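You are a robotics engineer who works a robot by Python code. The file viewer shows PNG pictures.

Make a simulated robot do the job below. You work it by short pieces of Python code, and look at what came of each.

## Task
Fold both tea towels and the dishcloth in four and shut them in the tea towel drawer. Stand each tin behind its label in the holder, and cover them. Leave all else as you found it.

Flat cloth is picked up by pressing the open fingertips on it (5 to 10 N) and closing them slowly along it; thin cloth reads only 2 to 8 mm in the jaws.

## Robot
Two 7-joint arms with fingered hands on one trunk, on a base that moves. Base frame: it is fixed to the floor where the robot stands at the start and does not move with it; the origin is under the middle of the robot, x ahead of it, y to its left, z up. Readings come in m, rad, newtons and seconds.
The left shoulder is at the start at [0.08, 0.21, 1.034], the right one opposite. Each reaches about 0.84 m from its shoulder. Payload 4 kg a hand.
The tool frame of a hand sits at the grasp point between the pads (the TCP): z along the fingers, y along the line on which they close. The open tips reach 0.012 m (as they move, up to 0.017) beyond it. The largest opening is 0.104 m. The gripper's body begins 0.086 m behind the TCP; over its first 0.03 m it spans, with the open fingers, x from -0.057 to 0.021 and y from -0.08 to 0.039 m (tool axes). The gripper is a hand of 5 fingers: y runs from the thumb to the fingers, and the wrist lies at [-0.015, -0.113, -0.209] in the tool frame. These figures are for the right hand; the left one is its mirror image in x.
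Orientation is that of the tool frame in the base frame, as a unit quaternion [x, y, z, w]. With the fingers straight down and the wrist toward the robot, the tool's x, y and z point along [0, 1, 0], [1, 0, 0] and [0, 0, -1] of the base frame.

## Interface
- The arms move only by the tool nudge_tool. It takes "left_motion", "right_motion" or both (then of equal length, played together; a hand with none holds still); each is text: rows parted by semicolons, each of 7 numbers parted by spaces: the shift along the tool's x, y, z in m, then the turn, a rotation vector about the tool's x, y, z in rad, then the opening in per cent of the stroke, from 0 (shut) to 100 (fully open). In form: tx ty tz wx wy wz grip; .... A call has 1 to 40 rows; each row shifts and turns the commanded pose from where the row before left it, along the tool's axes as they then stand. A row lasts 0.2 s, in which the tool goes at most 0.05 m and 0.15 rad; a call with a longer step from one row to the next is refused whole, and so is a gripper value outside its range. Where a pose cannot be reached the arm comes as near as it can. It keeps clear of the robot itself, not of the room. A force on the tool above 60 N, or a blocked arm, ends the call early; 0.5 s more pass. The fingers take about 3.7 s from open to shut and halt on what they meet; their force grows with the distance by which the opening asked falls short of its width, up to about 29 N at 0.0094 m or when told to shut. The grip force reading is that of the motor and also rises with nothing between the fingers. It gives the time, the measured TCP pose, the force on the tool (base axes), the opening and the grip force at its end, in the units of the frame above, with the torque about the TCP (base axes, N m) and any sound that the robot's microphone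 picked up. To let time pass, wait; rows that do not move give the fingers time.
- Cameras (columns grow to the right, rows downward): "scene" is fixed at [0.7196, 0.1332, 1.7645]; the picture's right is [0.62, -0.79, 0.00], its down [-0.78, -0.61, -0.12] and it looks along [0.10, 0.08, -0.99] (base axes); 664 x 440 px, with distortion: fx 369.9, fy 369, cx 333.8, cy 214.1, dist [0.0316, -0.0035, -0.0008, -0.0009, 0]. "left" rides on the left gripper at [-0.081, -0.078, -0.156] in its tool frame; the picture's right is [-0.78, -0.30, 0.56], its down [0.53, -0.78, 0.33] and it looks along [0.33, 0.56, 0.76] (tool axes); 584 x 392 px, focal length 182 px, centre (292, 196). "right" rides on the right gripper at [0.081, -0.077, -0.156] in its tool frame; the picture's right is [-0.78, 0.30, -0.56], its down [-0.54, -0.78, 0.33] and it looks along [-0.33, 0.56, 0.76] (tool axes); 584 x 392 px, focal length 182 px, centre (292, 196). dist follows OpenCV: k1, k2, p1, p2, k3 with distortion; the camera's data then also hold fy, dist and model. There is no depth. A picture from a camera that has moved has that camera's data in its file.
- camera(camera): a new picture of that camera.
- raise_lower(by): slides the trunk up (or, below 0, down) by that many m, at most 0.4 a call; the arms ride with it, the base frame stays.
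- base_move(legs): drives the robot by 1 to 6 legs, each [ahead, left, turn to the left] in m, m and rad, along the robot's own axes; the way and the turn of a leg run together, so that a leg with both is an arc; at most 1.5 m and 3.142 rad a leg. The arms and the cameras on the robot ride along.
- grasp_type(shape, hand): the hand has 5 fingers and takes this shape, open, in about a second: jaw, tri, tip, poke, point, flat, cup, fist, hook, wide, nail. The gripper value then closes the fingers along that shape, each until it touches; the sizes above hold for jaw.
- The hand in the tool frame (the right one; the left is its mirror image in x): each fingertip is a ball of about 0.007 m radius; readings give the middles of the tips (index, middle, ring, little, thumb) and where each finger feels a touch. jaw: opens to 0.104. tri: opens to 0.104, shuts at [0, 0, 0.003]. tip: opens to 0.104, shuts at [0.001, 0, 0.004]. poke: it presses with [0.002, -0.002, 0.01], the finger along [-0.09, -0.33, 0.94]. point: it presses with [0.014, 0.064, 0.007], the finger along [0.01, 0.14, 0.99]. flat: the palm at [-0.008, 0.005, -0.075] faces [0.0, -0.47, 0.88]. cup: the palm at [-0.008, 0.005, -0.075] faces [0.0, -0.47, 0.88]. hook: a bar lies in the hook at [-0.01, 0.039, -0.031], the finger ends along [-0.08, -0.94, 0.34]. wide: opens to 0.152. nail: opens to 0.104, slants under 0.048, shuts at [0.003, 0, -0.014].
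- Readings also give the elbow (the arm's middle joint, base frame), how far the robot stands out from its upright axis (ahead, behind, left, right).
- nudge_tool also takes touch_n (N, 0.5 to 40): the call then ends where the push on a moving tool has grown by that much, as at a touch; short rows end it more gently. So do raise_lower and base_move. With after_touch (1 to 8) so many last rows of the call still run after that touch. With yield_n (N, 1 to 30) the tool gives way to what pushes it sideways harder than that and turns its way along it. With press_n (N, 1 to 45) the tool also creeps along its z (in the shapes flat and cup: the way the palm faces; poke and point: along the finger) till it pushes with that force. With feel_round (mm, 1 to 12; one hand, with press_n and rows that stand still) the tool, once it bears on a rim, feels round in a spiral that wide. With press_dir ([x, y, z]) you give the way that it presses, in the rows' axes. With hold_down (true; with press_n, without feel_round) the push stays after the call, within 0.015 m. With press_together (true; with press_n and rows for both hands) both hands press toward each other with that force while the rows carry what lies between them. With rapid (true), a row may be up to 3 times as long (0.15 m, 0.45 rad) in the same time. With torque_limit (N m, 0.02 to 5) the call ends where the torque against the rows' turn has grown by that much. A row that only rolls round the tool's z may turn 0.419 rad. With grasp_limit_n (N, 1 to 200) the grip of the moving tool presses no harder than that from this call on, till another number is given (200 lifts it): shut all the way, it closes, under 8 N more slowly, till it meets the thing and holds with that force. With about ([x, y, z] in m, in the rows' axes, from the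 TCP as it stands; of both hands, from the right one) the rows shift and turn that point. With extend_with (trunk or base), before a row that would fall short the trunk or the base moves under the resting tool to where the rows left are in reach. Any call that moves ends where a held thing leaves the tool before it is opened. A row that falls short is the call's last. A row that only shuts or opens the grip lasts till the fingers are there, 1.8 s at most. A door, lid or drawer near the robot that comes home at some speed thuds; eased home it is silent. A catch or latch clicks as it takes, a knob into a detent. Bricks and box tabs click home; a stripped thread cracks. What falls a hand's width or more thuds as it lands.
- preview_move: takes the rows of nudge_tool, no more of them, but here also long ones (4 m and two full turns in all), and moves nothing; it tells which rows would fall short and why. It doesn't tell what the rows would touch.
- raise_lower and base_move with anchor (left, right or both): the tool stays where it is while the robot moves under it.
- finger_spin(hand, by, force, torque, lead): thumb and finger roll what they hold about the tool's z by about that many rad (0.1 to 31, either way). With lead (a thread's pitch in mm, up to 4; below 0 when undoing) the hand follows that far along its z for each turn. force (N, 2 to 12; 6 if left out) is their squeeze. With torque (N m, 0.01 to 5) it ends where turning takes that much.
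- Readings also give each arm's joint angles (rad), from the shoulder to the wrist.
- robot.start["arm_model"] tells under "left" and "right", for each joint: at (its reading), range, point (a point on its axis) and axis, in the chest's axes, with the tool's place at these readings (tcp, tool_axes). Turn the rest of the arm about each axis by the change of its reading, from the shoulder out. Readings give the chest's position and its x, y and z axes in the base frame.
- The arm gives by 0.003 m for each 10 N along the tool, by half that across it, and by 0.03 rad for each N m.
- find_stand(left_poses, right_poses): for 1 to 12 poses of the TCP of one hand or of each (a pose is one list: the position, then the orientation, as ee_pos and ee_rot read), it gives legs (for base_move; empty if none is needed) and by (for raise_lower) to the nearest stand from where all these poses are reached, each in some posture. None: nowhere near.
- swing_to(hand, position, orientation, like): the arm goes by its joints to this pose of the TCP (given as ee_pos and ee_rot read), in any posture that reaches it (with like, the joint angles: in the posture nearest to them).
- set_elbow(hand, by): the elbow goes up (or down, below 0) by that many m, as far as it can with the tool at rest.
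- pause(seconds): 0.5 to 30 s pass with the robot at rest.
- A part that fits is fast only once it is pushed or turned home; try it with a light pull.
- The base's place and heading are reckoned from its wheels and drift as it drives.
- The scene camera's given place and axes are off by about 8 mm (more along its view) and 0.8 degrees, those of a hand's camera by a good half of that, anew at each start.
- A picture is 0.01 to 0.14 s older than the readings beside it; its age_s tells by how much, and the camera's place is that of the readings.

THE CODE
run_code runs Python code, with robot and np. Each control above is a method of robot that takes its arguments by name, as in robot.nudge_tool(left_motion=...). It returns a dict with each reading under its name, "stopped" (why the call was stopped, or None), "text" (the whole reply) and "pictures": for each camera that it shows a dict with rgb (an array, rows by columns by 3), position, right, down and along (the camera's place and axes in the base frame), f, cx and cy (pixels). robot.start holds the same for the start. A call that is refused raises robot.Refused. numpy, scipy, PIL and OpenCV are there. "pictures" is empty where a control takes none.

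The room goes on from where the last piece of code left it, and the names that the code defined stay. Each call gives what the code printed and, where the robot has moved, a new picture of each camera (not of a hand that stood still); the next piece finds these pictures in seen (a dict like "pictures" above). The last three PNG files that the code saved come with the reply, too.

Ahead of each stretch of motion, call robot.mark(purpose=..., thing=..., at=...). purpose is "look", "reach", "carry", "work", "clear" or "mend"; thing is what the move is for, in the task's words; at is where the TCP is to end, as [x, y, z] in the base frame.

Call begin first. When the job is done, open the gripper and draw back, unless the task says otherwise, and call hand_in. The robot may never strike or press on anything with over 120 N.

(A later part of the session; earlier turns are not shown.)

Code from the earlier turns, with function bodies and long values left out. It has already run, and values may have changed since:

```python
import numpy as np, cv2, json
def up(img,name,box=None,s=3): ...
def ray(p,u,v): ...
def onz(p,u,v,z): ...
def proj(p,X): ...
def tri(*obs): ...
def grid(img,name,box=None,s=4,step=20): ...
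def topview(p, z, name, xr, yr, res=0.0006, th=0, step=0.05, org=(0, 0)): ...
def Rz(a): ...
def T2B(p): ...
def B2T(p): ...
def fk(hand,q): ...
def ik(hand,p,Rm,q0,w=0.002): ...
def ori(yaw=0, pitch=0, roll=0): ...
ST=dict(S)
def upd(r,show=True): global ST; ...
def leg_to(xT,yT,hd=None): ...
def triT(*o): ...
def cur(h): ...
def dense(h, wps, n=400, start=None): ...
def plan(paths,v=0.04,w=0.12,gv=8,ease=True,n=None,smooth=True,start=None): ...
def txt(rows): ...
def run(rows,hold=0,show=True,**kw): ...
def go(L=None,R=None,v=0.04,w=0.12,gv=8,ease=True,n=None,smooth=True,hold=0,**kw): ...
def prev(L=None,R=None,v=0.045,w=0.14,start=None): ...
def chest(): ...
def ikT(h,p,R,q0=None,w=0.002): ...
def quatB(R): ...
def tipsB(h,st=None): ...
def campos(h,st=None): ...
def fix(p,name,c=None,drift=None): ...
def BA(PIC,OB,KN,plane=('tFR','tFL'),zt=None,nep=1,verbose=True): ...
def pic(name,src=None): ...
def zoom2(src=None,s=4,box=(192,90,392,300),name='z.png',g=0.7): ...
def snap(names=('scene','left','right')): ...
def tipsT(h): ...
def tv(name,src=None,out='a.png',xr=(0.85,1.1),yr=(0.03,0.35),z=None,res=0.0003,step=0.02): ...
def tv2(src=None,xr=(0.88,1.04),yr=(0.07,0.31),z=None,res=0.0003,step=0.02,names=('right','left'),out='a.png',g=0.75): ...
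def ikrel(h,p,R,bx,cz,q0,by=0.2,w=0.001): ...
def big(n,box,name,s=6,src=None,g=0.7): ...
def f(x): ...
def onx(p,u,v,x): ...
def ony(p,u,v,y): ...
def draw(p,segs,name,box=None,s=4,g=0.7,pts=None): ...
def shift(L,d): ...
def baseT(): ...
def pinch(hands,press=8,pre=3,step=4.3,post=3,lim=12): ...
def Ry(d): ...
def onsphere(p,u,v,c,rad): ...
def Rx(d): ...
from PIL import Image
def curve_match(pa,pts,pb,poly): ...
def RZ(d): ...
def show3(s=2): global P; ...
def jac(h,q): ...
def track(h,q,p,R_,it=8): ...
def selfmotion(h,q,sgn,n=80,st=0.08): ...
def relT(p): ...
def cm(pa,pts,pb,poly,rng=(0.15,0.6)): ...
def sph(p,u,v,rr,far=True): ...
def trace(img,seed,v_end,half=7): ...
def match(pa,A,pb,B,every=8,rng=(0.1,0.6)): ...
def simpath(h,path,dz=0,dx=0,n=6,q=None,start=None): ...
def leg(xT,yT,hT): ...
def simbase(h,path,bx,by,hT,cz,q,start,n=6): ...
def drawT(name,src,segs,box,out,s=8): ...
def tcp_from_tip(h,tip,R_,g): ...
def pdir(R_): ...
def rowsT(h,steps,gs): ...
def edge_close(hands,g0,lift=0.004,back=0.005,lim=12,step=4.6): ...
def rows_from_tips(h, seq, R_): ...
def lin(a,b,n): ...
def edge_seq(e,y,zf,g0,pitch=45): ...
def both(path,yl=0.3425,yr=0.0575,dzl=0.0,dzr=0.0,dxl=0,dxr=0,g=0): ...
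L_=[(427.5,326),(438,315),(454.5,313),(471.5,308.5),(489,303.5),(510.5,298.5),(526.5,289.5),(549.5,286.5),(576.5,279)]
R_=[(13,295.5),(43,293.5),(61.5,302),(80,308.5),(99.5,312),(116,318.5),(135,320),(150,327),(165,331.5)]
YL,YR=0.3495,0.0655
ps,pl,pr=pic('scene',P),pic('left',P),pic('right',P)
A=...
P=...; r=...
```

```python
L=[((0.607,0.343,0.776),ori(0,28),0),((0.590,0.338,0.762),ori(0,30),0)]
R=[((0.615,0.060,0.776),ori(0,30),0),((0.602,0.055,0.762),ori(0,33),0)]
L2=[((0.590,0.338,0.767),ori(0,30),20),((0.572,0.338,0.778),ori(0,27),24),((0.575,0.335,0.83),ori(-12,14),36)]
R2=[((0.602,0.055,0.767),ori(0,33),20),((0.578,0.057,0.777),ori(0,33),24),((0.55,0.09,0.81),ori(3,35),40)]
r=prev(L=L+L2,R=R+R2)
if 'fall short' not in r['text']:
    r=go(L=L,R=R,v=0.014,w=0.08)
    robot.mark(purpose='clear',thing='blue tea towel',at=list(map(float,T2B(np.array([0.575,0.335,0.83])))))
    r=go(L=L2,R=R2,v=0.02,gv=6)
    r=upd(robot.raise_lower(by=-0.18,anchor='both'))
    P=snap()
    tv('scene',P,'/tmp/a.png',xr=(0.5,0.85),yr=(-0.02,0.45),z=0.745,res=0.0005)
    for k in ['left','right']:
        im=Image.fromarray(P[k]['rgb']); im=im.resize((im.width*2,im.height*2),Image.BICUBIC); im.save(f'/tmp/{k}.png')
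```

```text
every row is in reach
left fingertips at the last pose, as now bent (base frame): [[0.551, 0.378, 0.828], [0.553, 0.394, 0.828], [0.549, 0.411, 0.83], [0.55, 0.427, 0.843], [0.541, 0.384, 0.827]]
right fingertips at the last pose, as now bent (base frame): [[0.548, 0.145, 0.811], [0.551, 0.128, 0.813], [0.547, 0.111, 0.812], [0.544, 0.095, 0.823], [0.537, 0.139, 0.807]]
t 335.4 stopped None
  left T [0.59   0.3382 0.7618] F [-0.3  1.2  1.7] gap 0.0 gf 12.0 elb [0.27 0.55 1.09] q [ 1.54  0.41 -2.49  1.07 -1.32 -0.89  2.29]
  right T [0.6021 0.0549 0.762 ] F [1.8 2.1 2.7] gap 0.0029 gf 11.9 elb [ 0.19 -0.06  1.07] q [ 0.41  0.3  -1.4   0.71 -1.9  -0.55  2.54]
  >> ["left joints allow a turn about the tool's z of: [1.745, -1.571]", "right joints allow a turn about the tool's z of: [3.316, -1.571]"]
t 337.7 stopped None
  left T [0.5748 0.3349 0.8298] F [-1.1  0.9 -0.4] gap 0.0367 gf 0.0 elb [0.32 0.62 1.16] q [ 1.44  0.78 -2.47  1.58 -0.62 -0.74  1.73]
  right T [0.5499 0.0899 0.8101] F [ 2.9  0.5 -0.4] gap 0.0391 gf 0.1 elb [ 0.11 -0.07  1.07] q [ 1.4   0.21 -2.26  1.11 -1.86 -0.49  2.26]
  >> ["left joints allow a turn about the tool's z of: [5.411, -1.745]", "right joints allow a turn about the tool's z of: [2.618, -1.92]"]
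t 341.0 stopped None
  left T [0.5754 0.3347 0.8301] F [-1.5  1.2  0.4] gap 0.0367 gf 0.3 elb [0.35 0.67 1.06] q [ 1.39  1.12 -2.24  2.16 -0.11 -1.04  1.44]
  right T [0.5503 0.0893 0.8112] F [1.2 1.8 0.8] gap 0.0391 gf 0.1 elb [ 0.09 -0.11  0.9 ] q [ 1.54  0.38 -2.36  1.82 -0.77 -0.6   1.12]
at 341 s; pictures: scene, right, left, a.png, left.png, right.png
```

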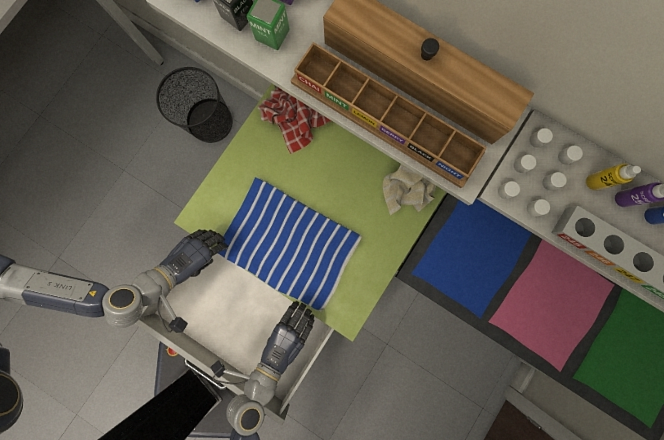

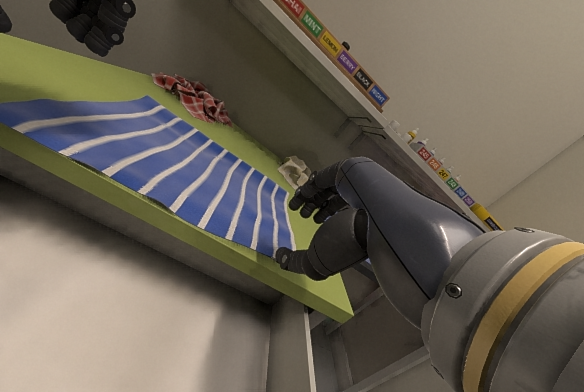

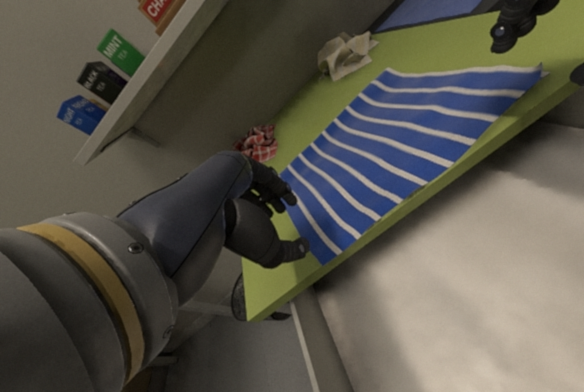

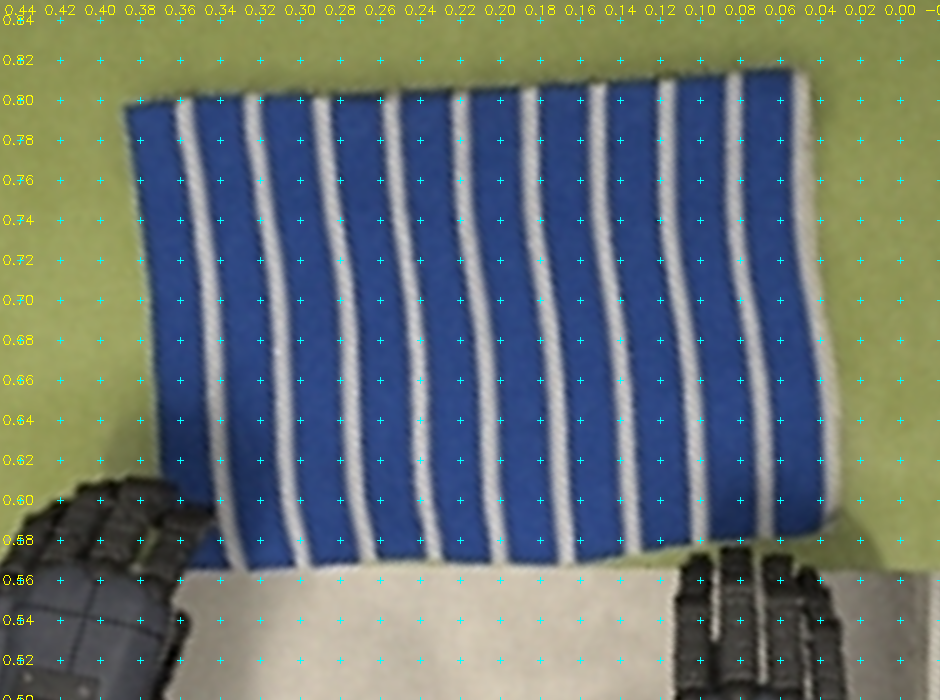

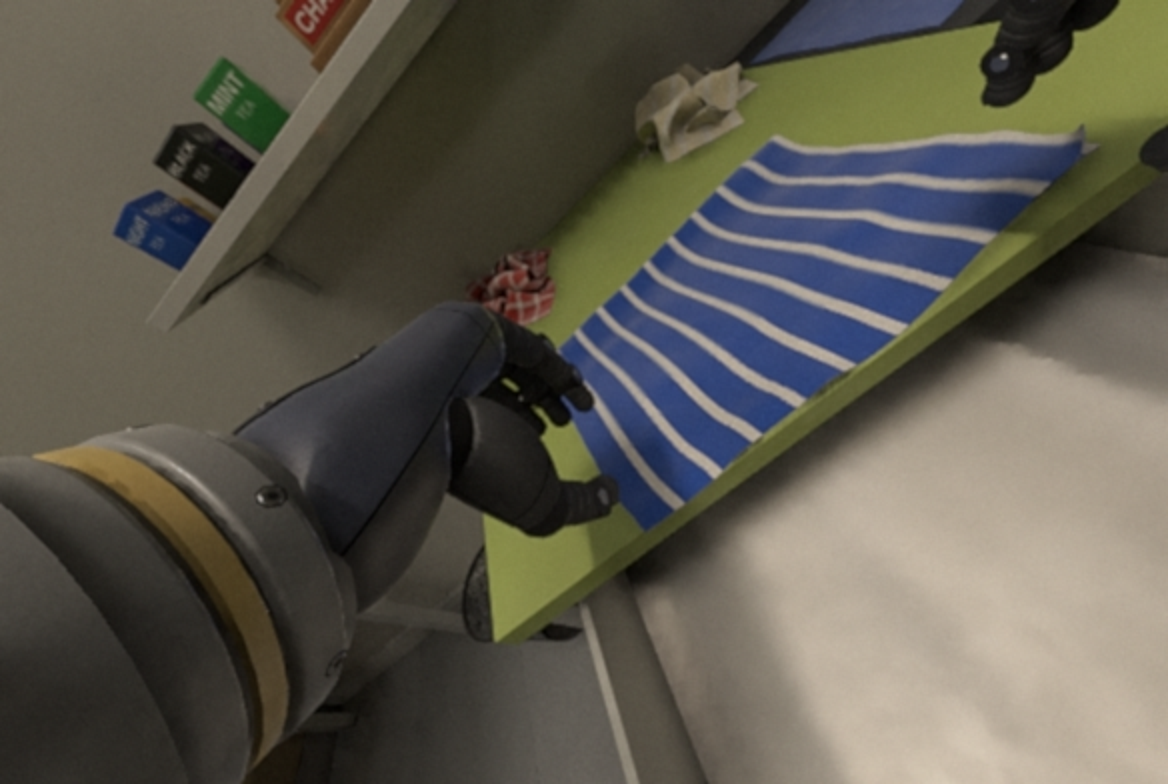

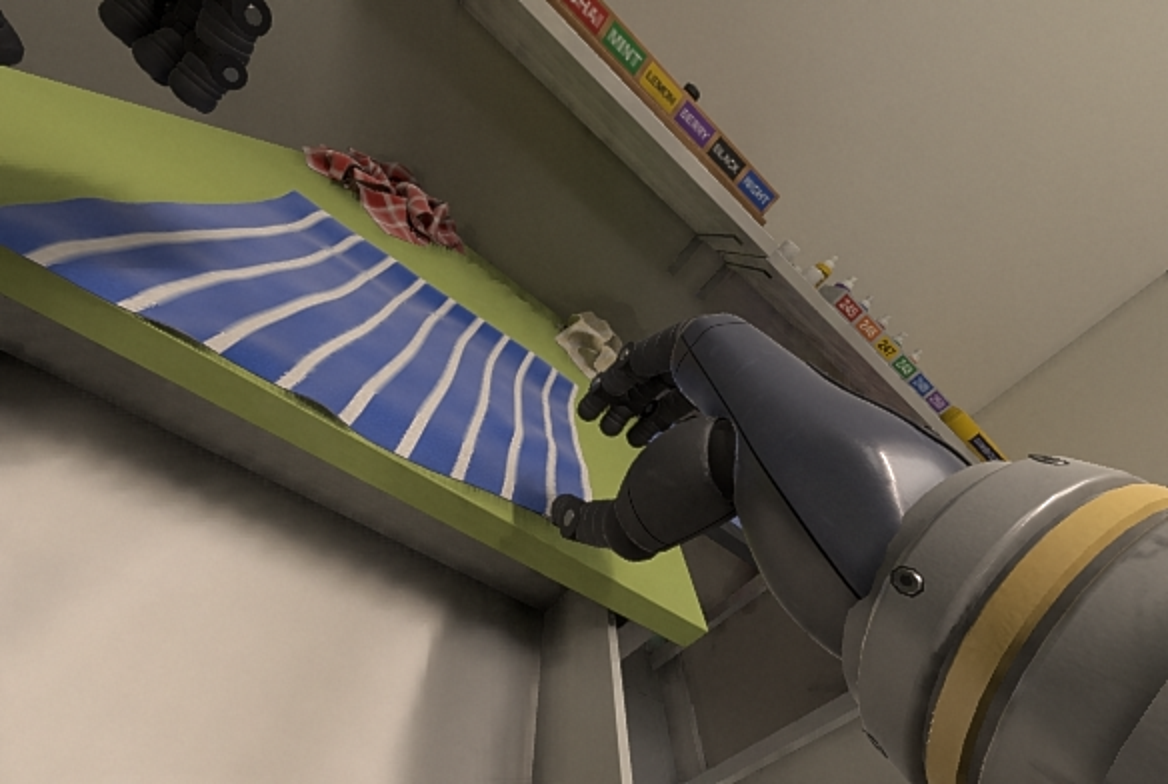

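```python
RF=ori(-86,1)
Lp=[((0.66,0.28,0.85),ori(-22,0),45),((0.73,0.225,0.84),ori(-55,-5),56),((0.762,0.208,0.80),RF,62),((0.762,0.208,0.758),RF,62)]
Rp=[((0.53,0.12,0.81),ori(4,38),40),((0.52,0.16,0.805),ori(4,41),40),((0.515,0.19,0.795),ori(4,44),40),((0.52,0.195,0.78),ori(4,45),40)]
r=prev(L=Lp,R=Rp); print(np.round(simpath('left',Lp),2))
if 'fall short' not in r['text']:
    robot.mark(purpose='reach',thing='blue tea towel: middle of the fold',at=list(map(float,T2B(np.array([0.762,0.208,0.755])))))
    r=go(L=Lp,R=Rp,v=0.03)
    ST.pop('left_touch',None)
    r=upd(robot.nudge_tool(left_motion="; ".join(["0 0 0 0 0 0 62"]*5),press_n=8,hold_down=True))
    print(r.get('left_fingertips'),r.get('left_touch'),r.get('left_torque')); print(tipsT('left'))
```

```text
every row is in reach
left fingertips at the last pose, as now bent (base frame): [[0.738, 0.248, 0.754], [0.755, 0.25, 0.754], [0.771, 0.252, 0.758], [0.787, 0.253, 0.77], [0.736, 0.3, 0.754]]
right fingertips at the last pose, as now bent (base frame): [[0.522, 0.25, 0.795], [0.524, 0.233, 0.795], [0.525, 0.216, 0.798], [0.521, 0.201, 0.809], [0.483, 0.237, 0.756]]
[[ 1.39  1.13 -2.24  2.15 -0.1  -1.04  1.44]
 [ 0.93  1.41 -1.9   1.78  0.76 -0.89  1.07]
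 [ 0.64  1.44 -1.84  1.21  1.63 -0.72 -0.16]
 [ 0.43  1.23 -1.53  0.62  1.99 -1.04 -1.28]
 [ 0.36  1.16 -1.51  0.47  2.02 -1.02 -1.4 ]]
t 345.0 stopped None
  left T [0.7617 0.2079 0.7573] F [-0.7  0.8  2.3] gap 0.0639 gf 0.0 elb [0.51 0.46 1.06] q [ 0.37  1.16 -1.48  0.5   1.98 -1.02 -1.38]
  right T [0.5196 0.1954 0.7785] F [1.  1.4 1.9] gap 0.0391 gf 0.1 elb [ 0.16 -0.1   0.9 ] q [ 0.94  0.33 -2.33  1.56 -1.31 -1.    1.77]
  >> ["left joints allow a turn about the tool's z of: [0.175, -0.524]", "right joints allow a turn about the tool's z of: [3.84, -2.094]"]
t 346.5 stopped None
  left T [0.7619 0.2072 0.7526] F [-1.5  2.1  6.5] gap 0.064 gf 0.0 elb [0.51 0.46 1.05] q [ 0.35  1.15 -1.47  0.47  1.98 -1.02 -1.4 ]
  right T [0.5199 0.1952 0.7787] F [0.2 1.4 0.7] gap 0.0391 gf 0.0 elb [ 0.16 -0.1   0.9 ] q [ 0.93  0.34 -2.32  1.55 -1.32 -1.    1.78]
[[-0.0066, 0.039, 0.0046], [0.0109, 0.0391, 0.0038], [0.029, 0.0397, -0.0003], [0.0423, 0.0407, -0.0124], [-0.0001, -0.0404, 0.0024]] None [-0.06, -0.03, 0.13]
[[0.7579 0.1678 0.7485]
 [0.7754 0.1689 0.7493]
 [0.7935 0.1696 0.7533]
 [0.8068 0.1696 0.7654]
 [0.759  0.2475 0.7497]]
at 347 s; pictures: scene, right, left
```

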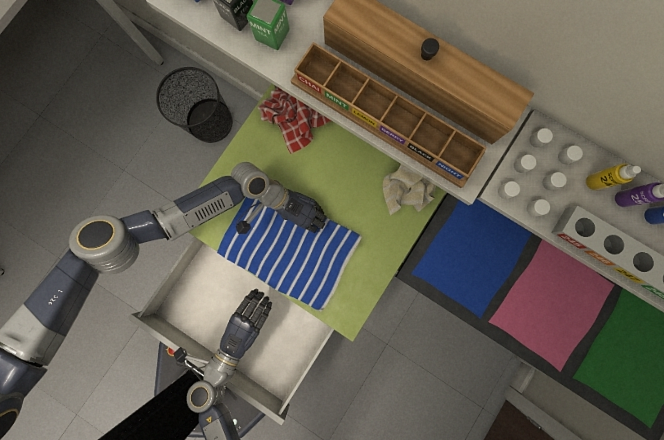

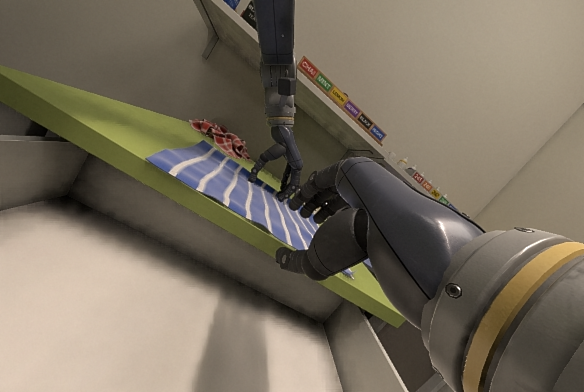

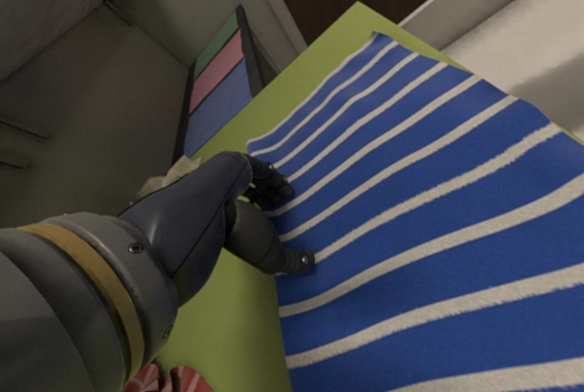

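```python
robot.mark(purpose='work',thing='blue tea towel: pinch the middle at the fold',at=list(map(float,T2B(np.array([0.762,0.208,0.753])))))
r=pinch(['left'],press=8,pre=2,step=3.6,post=3,lim=12)
P=snap()
tv('scene',P,'/tmp/a.png',xr=(0.5,0.88),yr=(-0.02,0.45),z=0.745,res=0.0005)
big('left',(200,40,584,330),'/tmp/b.png',s=3,src=P)
big('right',(130,110,360,300),'/tmp/c.png',s=5,src=P)
```

```text
t 353.5 stopped None
  left T [0.7619 0.2058 0.7518] F [-0.1  1.4  7.5] gap 0.0117 gf 11.6 elb [0.51 0.45 1.05] q [ 0.35  1.14 -1.46  0.46  1.98 -1.02 -1.41]
  right T [0.5199 0.195  0.7789] F [0.2 1.  0.5] gap 0.0391 gf 0.1 elb [ 0.16 -0.1   0.9 ] q [ 0.93  0.34 -2.32  1.55 -1.32 -1.    1.78]
  >> ["left joints allow a turn about the tool's z of: [0.175, -0.524]"]
    left [-0.0056, 0.0118, 0.0031] [0.0111, 0.0124, 0.0026] [-0.001, -0.0033, 0.0003] None
at 354 s; pictures: scene, left, a.png, b.png, c.png
```

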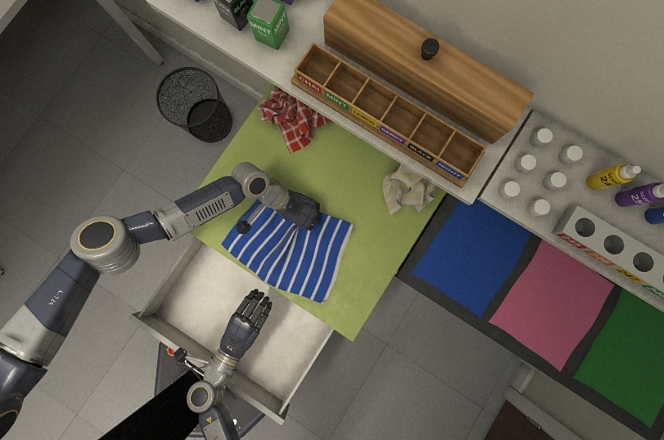

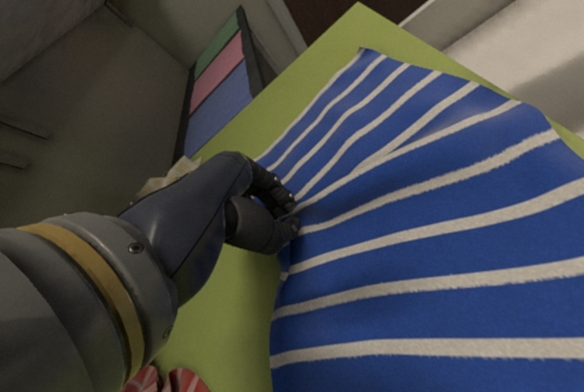

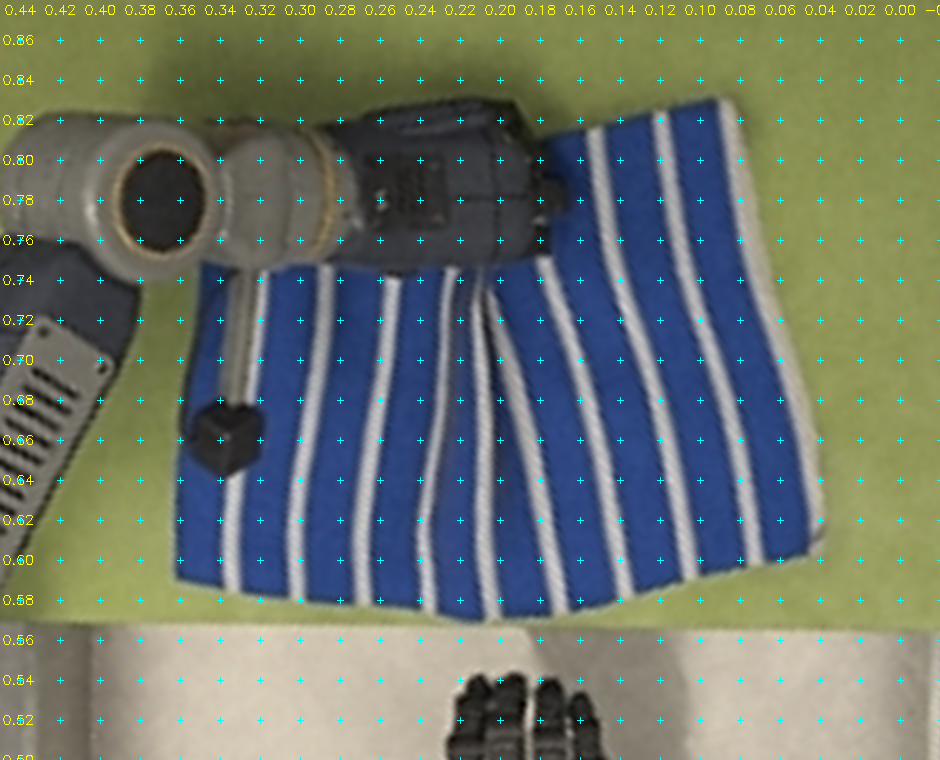

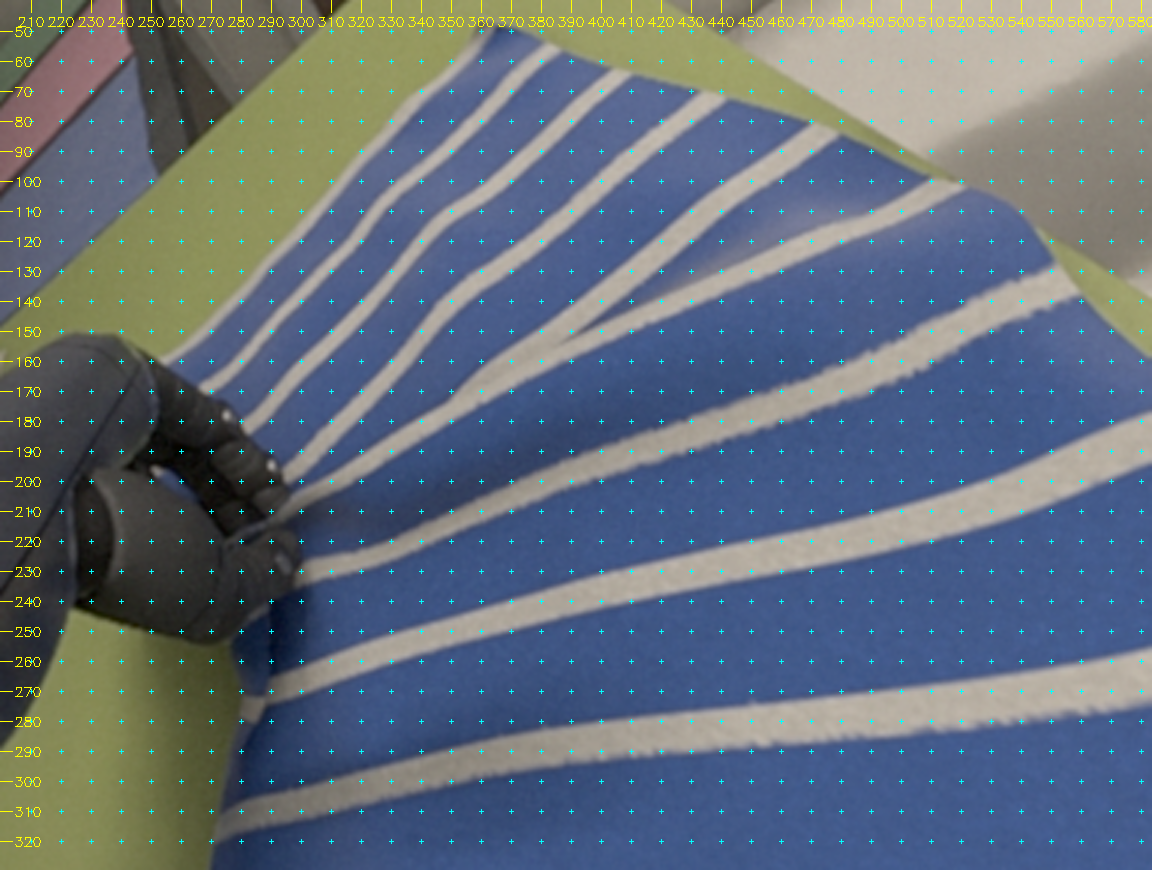

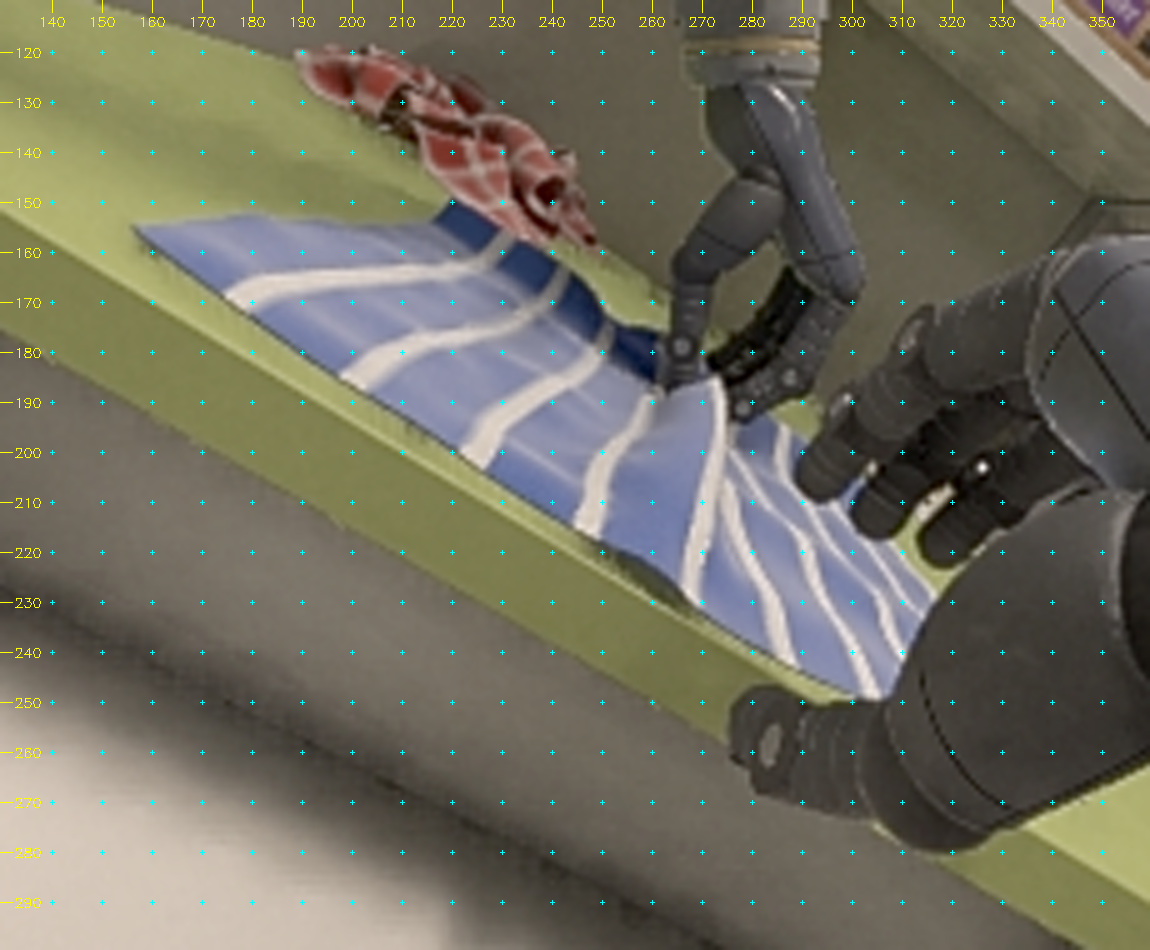

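```python
r=go(L=[((0.761,0.206,0.787),RF,0)],v=0.012,hold=1)
P=snap()
tv('scene',P,'/tmp/a.png',xr=(0.5,0.88),yr=(-0.02,0.45),z=0.745,res=0.0005)
big('left',(200,40,584,330),'/tmp/b.png',s=3,src=P)
big('right',(130,110,360,300),'/tmp/c.png',s=5,src=P)
```

```text
t 355.4 stopped None
  left T [0.7601 0.2069 0.7826] F [ 0.1  1.  -0.8] gap 0.0103 gf 11.6 elb [0.51 0.47 1.06] q [ 0.42  1.18 -1.48  0.6   1.93 -1.03 -1.3 ]
  right T [0.5203 0.1952 0.7788] F [0.2 1.3 0.6] gap 0.0391 gf 0.0 elb [ 0.16 -0.1   0.9 ] q [ 0.93  0.34 -2.33  1.55 -1.32 -1.    1.78]
  >> ["left joints allow a turn about the tool's z of: [0.349, -0.524]"]
at 356 s; pictures: scene, left, a.png, b.png, c.png
```

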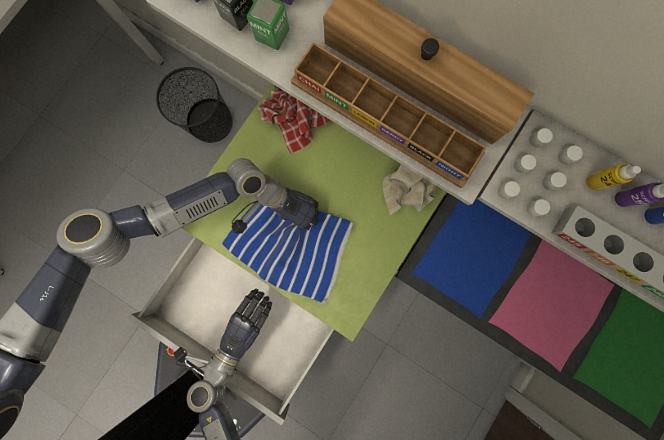

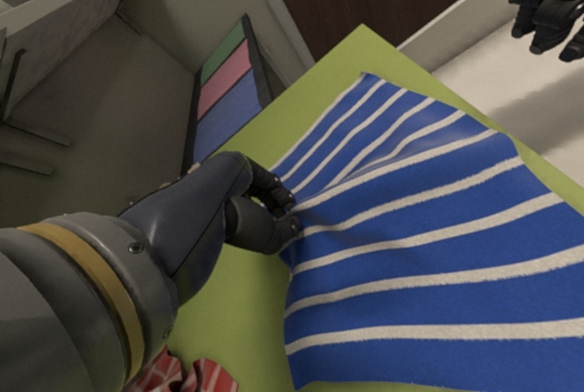

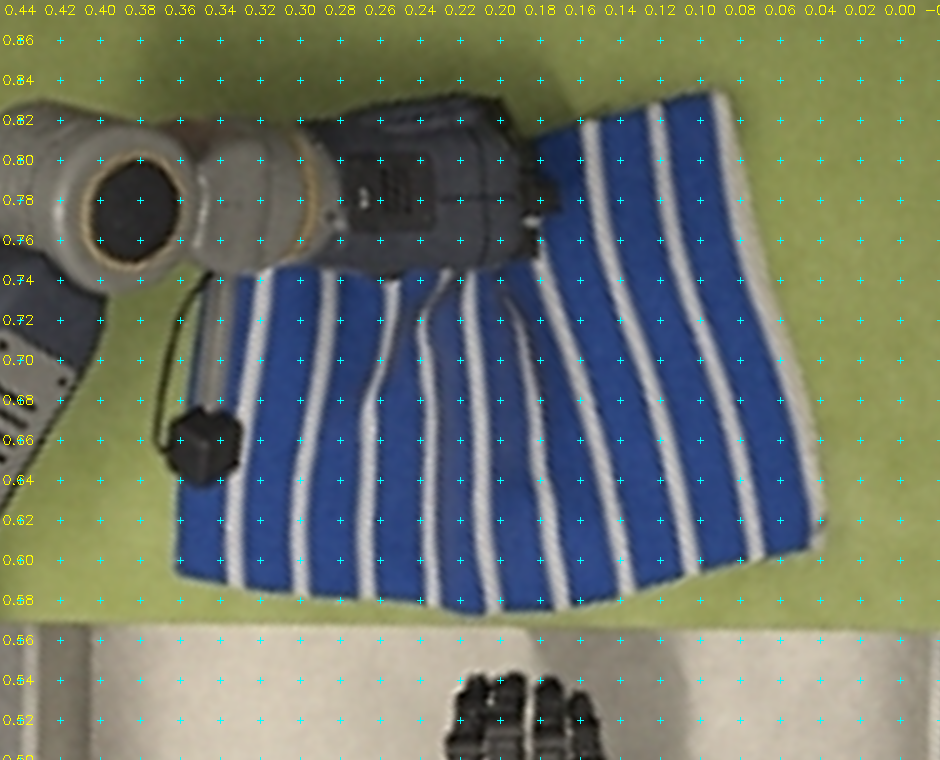

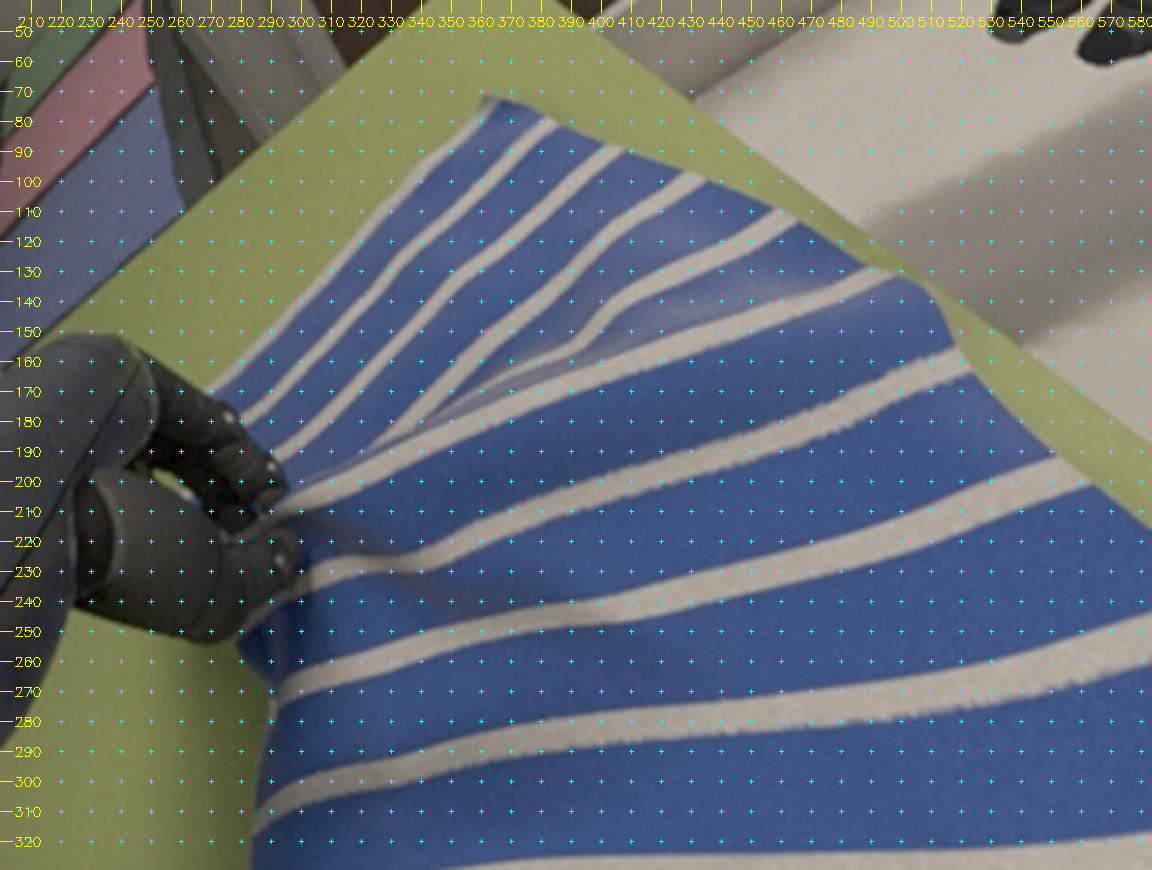

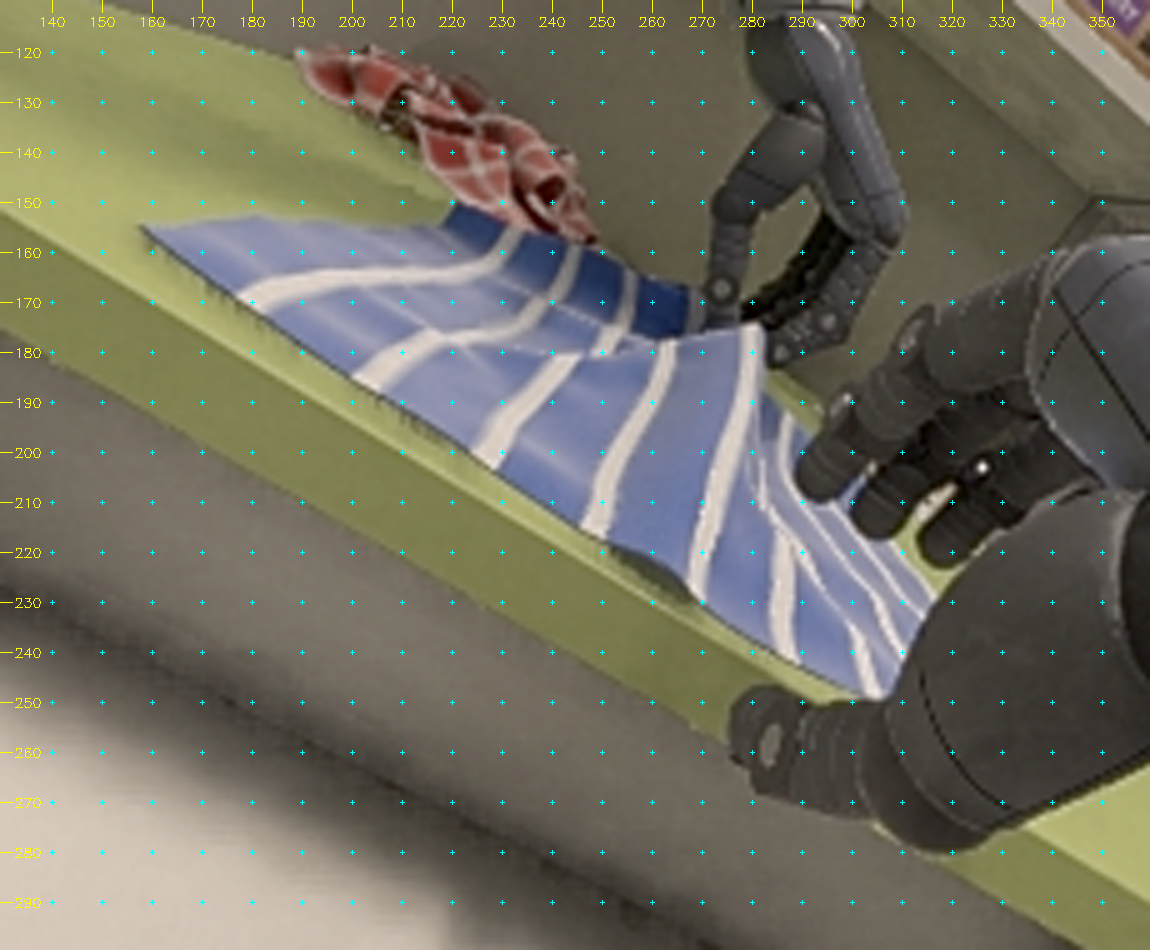

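```python
RN=ori(93,1)
for pth in ([((0.55,0.15,0.85),ori(5,10),50),((0.585,0.14,0.86),ori(35,-8),62),((0.605,0.18,0.84),ori(68,-6),70),((0.612,0.199,0.80),RN,70),((0.612,0.199,0.758),RN,70)],
            [((0.55,0.16,0.84),ori(15,15),50),((0.59,0.17,0.84),ori(50,-5),62),((0.612,0.199,0.80),RN,70),((0.612,0.199,0.758),RN,70)]):
    print(np.round(simpath('right',pth),2))
ps,pl,pr=pic('scene',P),pic('left',P),pic('right',P)
print('s4 hem',triT((pl,494,131),(pr,268.5,229.5)),'s3',triT((pl,521,160),(pr,248,217)),'s5',triT((pl,462,112),(pr,288,242)))
```

```text
[[ 0.93  0.33 -2.32  1.55 -1.32 -1.    1.77]
 [ 0.34  0.43 -1.25  1.86 -0.07 -1.32  0.67]
 [ 0.22  0.86 -1.08  1.51  0.74 -1.39  0.09]
 [ 0.08  0.96 -1.06  1.19  1.11 -1.28 -0.59]
 [-0.05  0.99 -0.99  0.83  1.4  -1.3  -1.27]
 [-0.1   0.95 -0.99  0.71  1.41 -1.23 -1.37]]
[[ 0.93  0.33 -2.32  1.55 -1.32 -1.    1.77]
 [ 0.59  0.53 -1.57  1.87  0.02 -1.08  0.67]
 [ 0.26  1.05 -1.39  1.41  1.07 -1.09 -0.07]
 [-0.    1.08 -1.25  0.83  1.63 -1.2  -1.27]
 [-0.05  1.03 -1.24  0.71  1.64 -1.15 -1.37]]
s4 hem (array([0.5702, 0.2008, 0.7436]), [0.001, 0.001]) s3 (array([0.5742, 0.2319, 0.7424]), [0.001, 0.001]) s5 (array([0.5721, 0.1673, 0.7417]), [0.0013, 0.0013])
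at 356 s; pictures: none, as the robot has not moved
```

```python
Rp=[((0.55,0.16,0.84),ori(15,15),50),((0.59,0.17,0.84),ori(50,-5),62),((0.612,0.199,0.80),RN,68),((0.612,0.199,0.757),RN,68)]
Lp=[((0.760,0.207,0.78),RF,0),((0.760,0.207,0.775),RF,0),((0.760,0.207,0.768),RF,0),((0.761,0.207,0.763),RF,0)]
r=prev(L=Lp,R=Rp)
if 'fall short' not in r['text']:
    robot.mark(purpose='reach',thing='blue tea towel: middle of the hems',at=list(map(float,T2B(np.array([0.612,0.199,0.754])))))
    r=go(L=Lp,R=Rp,v=0.03)
    print(ST['right_torque'])
    r=upd(robot.nudge_tool(right_motion="; ".join(["0 0 0 0 0 0 68"]*6),press_n=9,hold_down=True))
    print(r.get('right_fingertips'),r.get('right_touch'),r.get('right_torque')); print(tipsT('right'))
```

```text
every row is in reach
left fingertips at the last pose, as now bent (base frame): [[0.736, 0.262, 0.76], [0.752, 0.266, 0.76], [0.768, 0.27, 0.763], [0.784, 0.271, 0.776], [0.739, 0.277, 0.763]]
right fingertips at the last pose, as now bent (base frame): [[0.582, 0.28, 0.753], [0.598, 0.281, 0.753], [0.615, 0.284, 0.757], [0.629, 0.289, 0.769], [0.596, 0.224, 0.753]]
t 360.4 stopped None
  left T [0.7611 0.2068 0.7627] F [-2.8  1.8  2.3] gap 0.0103 gf 11.4 elb [0.51 0.47 1.06] q [ 0.39  1.15 -1.46  0.55  1.93 -1.01 -1.34]
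  right T [0.6124 0.1996 0.7567] F [-0.6  1.5  1. ] gap 0.0718 gf 0.1 elb [ 0.38 -0.06  1.02] q [-0.05  1.03 -1.25  0.71  1.65 -1.15 -1.38]
  >> ["left joints allow a turn about the tool's z of: [0.175, -0.524]", "right joints allow a turn about the tool's z of: [3.142, -0.349]"]
[-0.24, -0.11, -0.03]
t 361.7 stopped None
  left T [0.761  0.2068 0.7635] F [-2.   1.2  2.2] gap 0.0103 gf 11.6 elb [0.51 0.47 1.06] q [ 0.39  1.15 -1.46  0.54  1.93 -1.01 -1.34]
  right T [0.612  0.1999 0.753 ] F [-0.2  0.1  8.9] gap 0.0711 gf 0.1 elb [ 0.38 -0.06  1.02] q [-0.06  1.03 -1.25  0.7   1.65 -1.14 -1.38]
[[0.0064, 0.0419, 0.0044], [-0.0111, 0.0415, 0.0043], [-0.0266, 0.0424, 0.0002], [-0.0432, 0.0438, -0.0132], [0.0006, -0.0439, 0.0031]] None [-0.29, 0.02, 0.06]
[[0.6031 0.2414 0.749 ]
 [0.6206 0.2421 0.7491]
 [0.6361 0.2439 0.7532]
 [0.6526 0.2461 0.7666]
 [0.6141 0.1561 0.7495]]
at 362 s; pictures: scene, right, left
```

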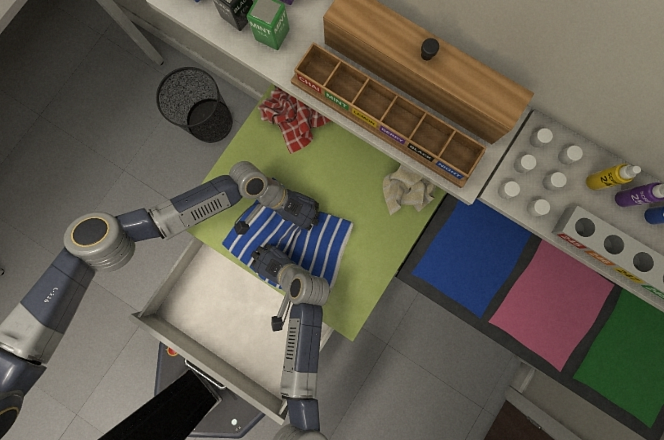

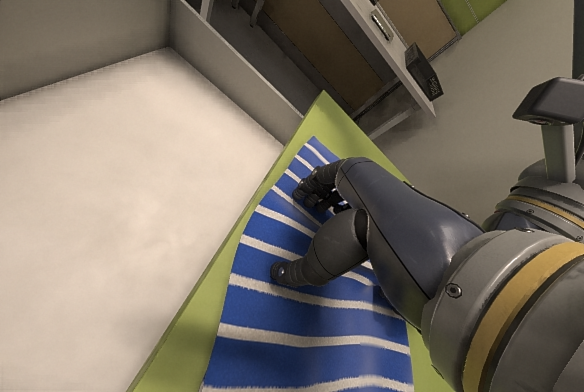

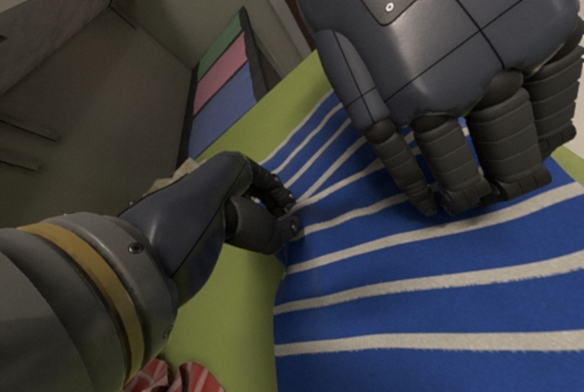

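```python
robot.mark(purpose='work',thing='blue tea towel: pinch the middle of the hems',at=list(map(float,T2B(np.array([0.612,0.199,0.753])))))
r=pinch(['right'],press=9,pre=1,step=3.6,post=3,lim=12)
P=snap()
tv('scene',P,'/tmp/a.png',xr=(0.5,0.88),yr=(-0.02,0.45),z=0.745,res=0.0005)
big('left',(200,40,584,392),'/tmp/b.png',s=3,src=P)
big('right',(170,110,400,392),'/tmp/c.png',s=4,src=P)
```

```text
t 368.6 stopped None
  left T [0.761  0.2068 0.7636] F [-1.9  1.1  2.3] gap 0.0102 gf 11.7 elb [0.51 0.47 1.06] q [ 0.39  1.15 -1.46  0.54  1.93 -1.01 -1.34]
  right T [0.6125 0.2008 0.7527] F [ 1.7  3.6 10.6] gap 0.0096 gf 12.0 elb [ 0.38 -0.06  1.02] q [-0.06  1.02 -1.24  0.69  1.65 -1.14 -1.4 ]
  >> ["right joints allow a turn about the tool's z of: [3.142, -0.349]"]
    right [0.0068, 0.0116, 0.0031] [-0.0108, 0.0123, 0.0024] [0.0012, -0.0054, 0.0012] None
at 369 s; pictures: scene, right, a.png, b.png, c.png
```

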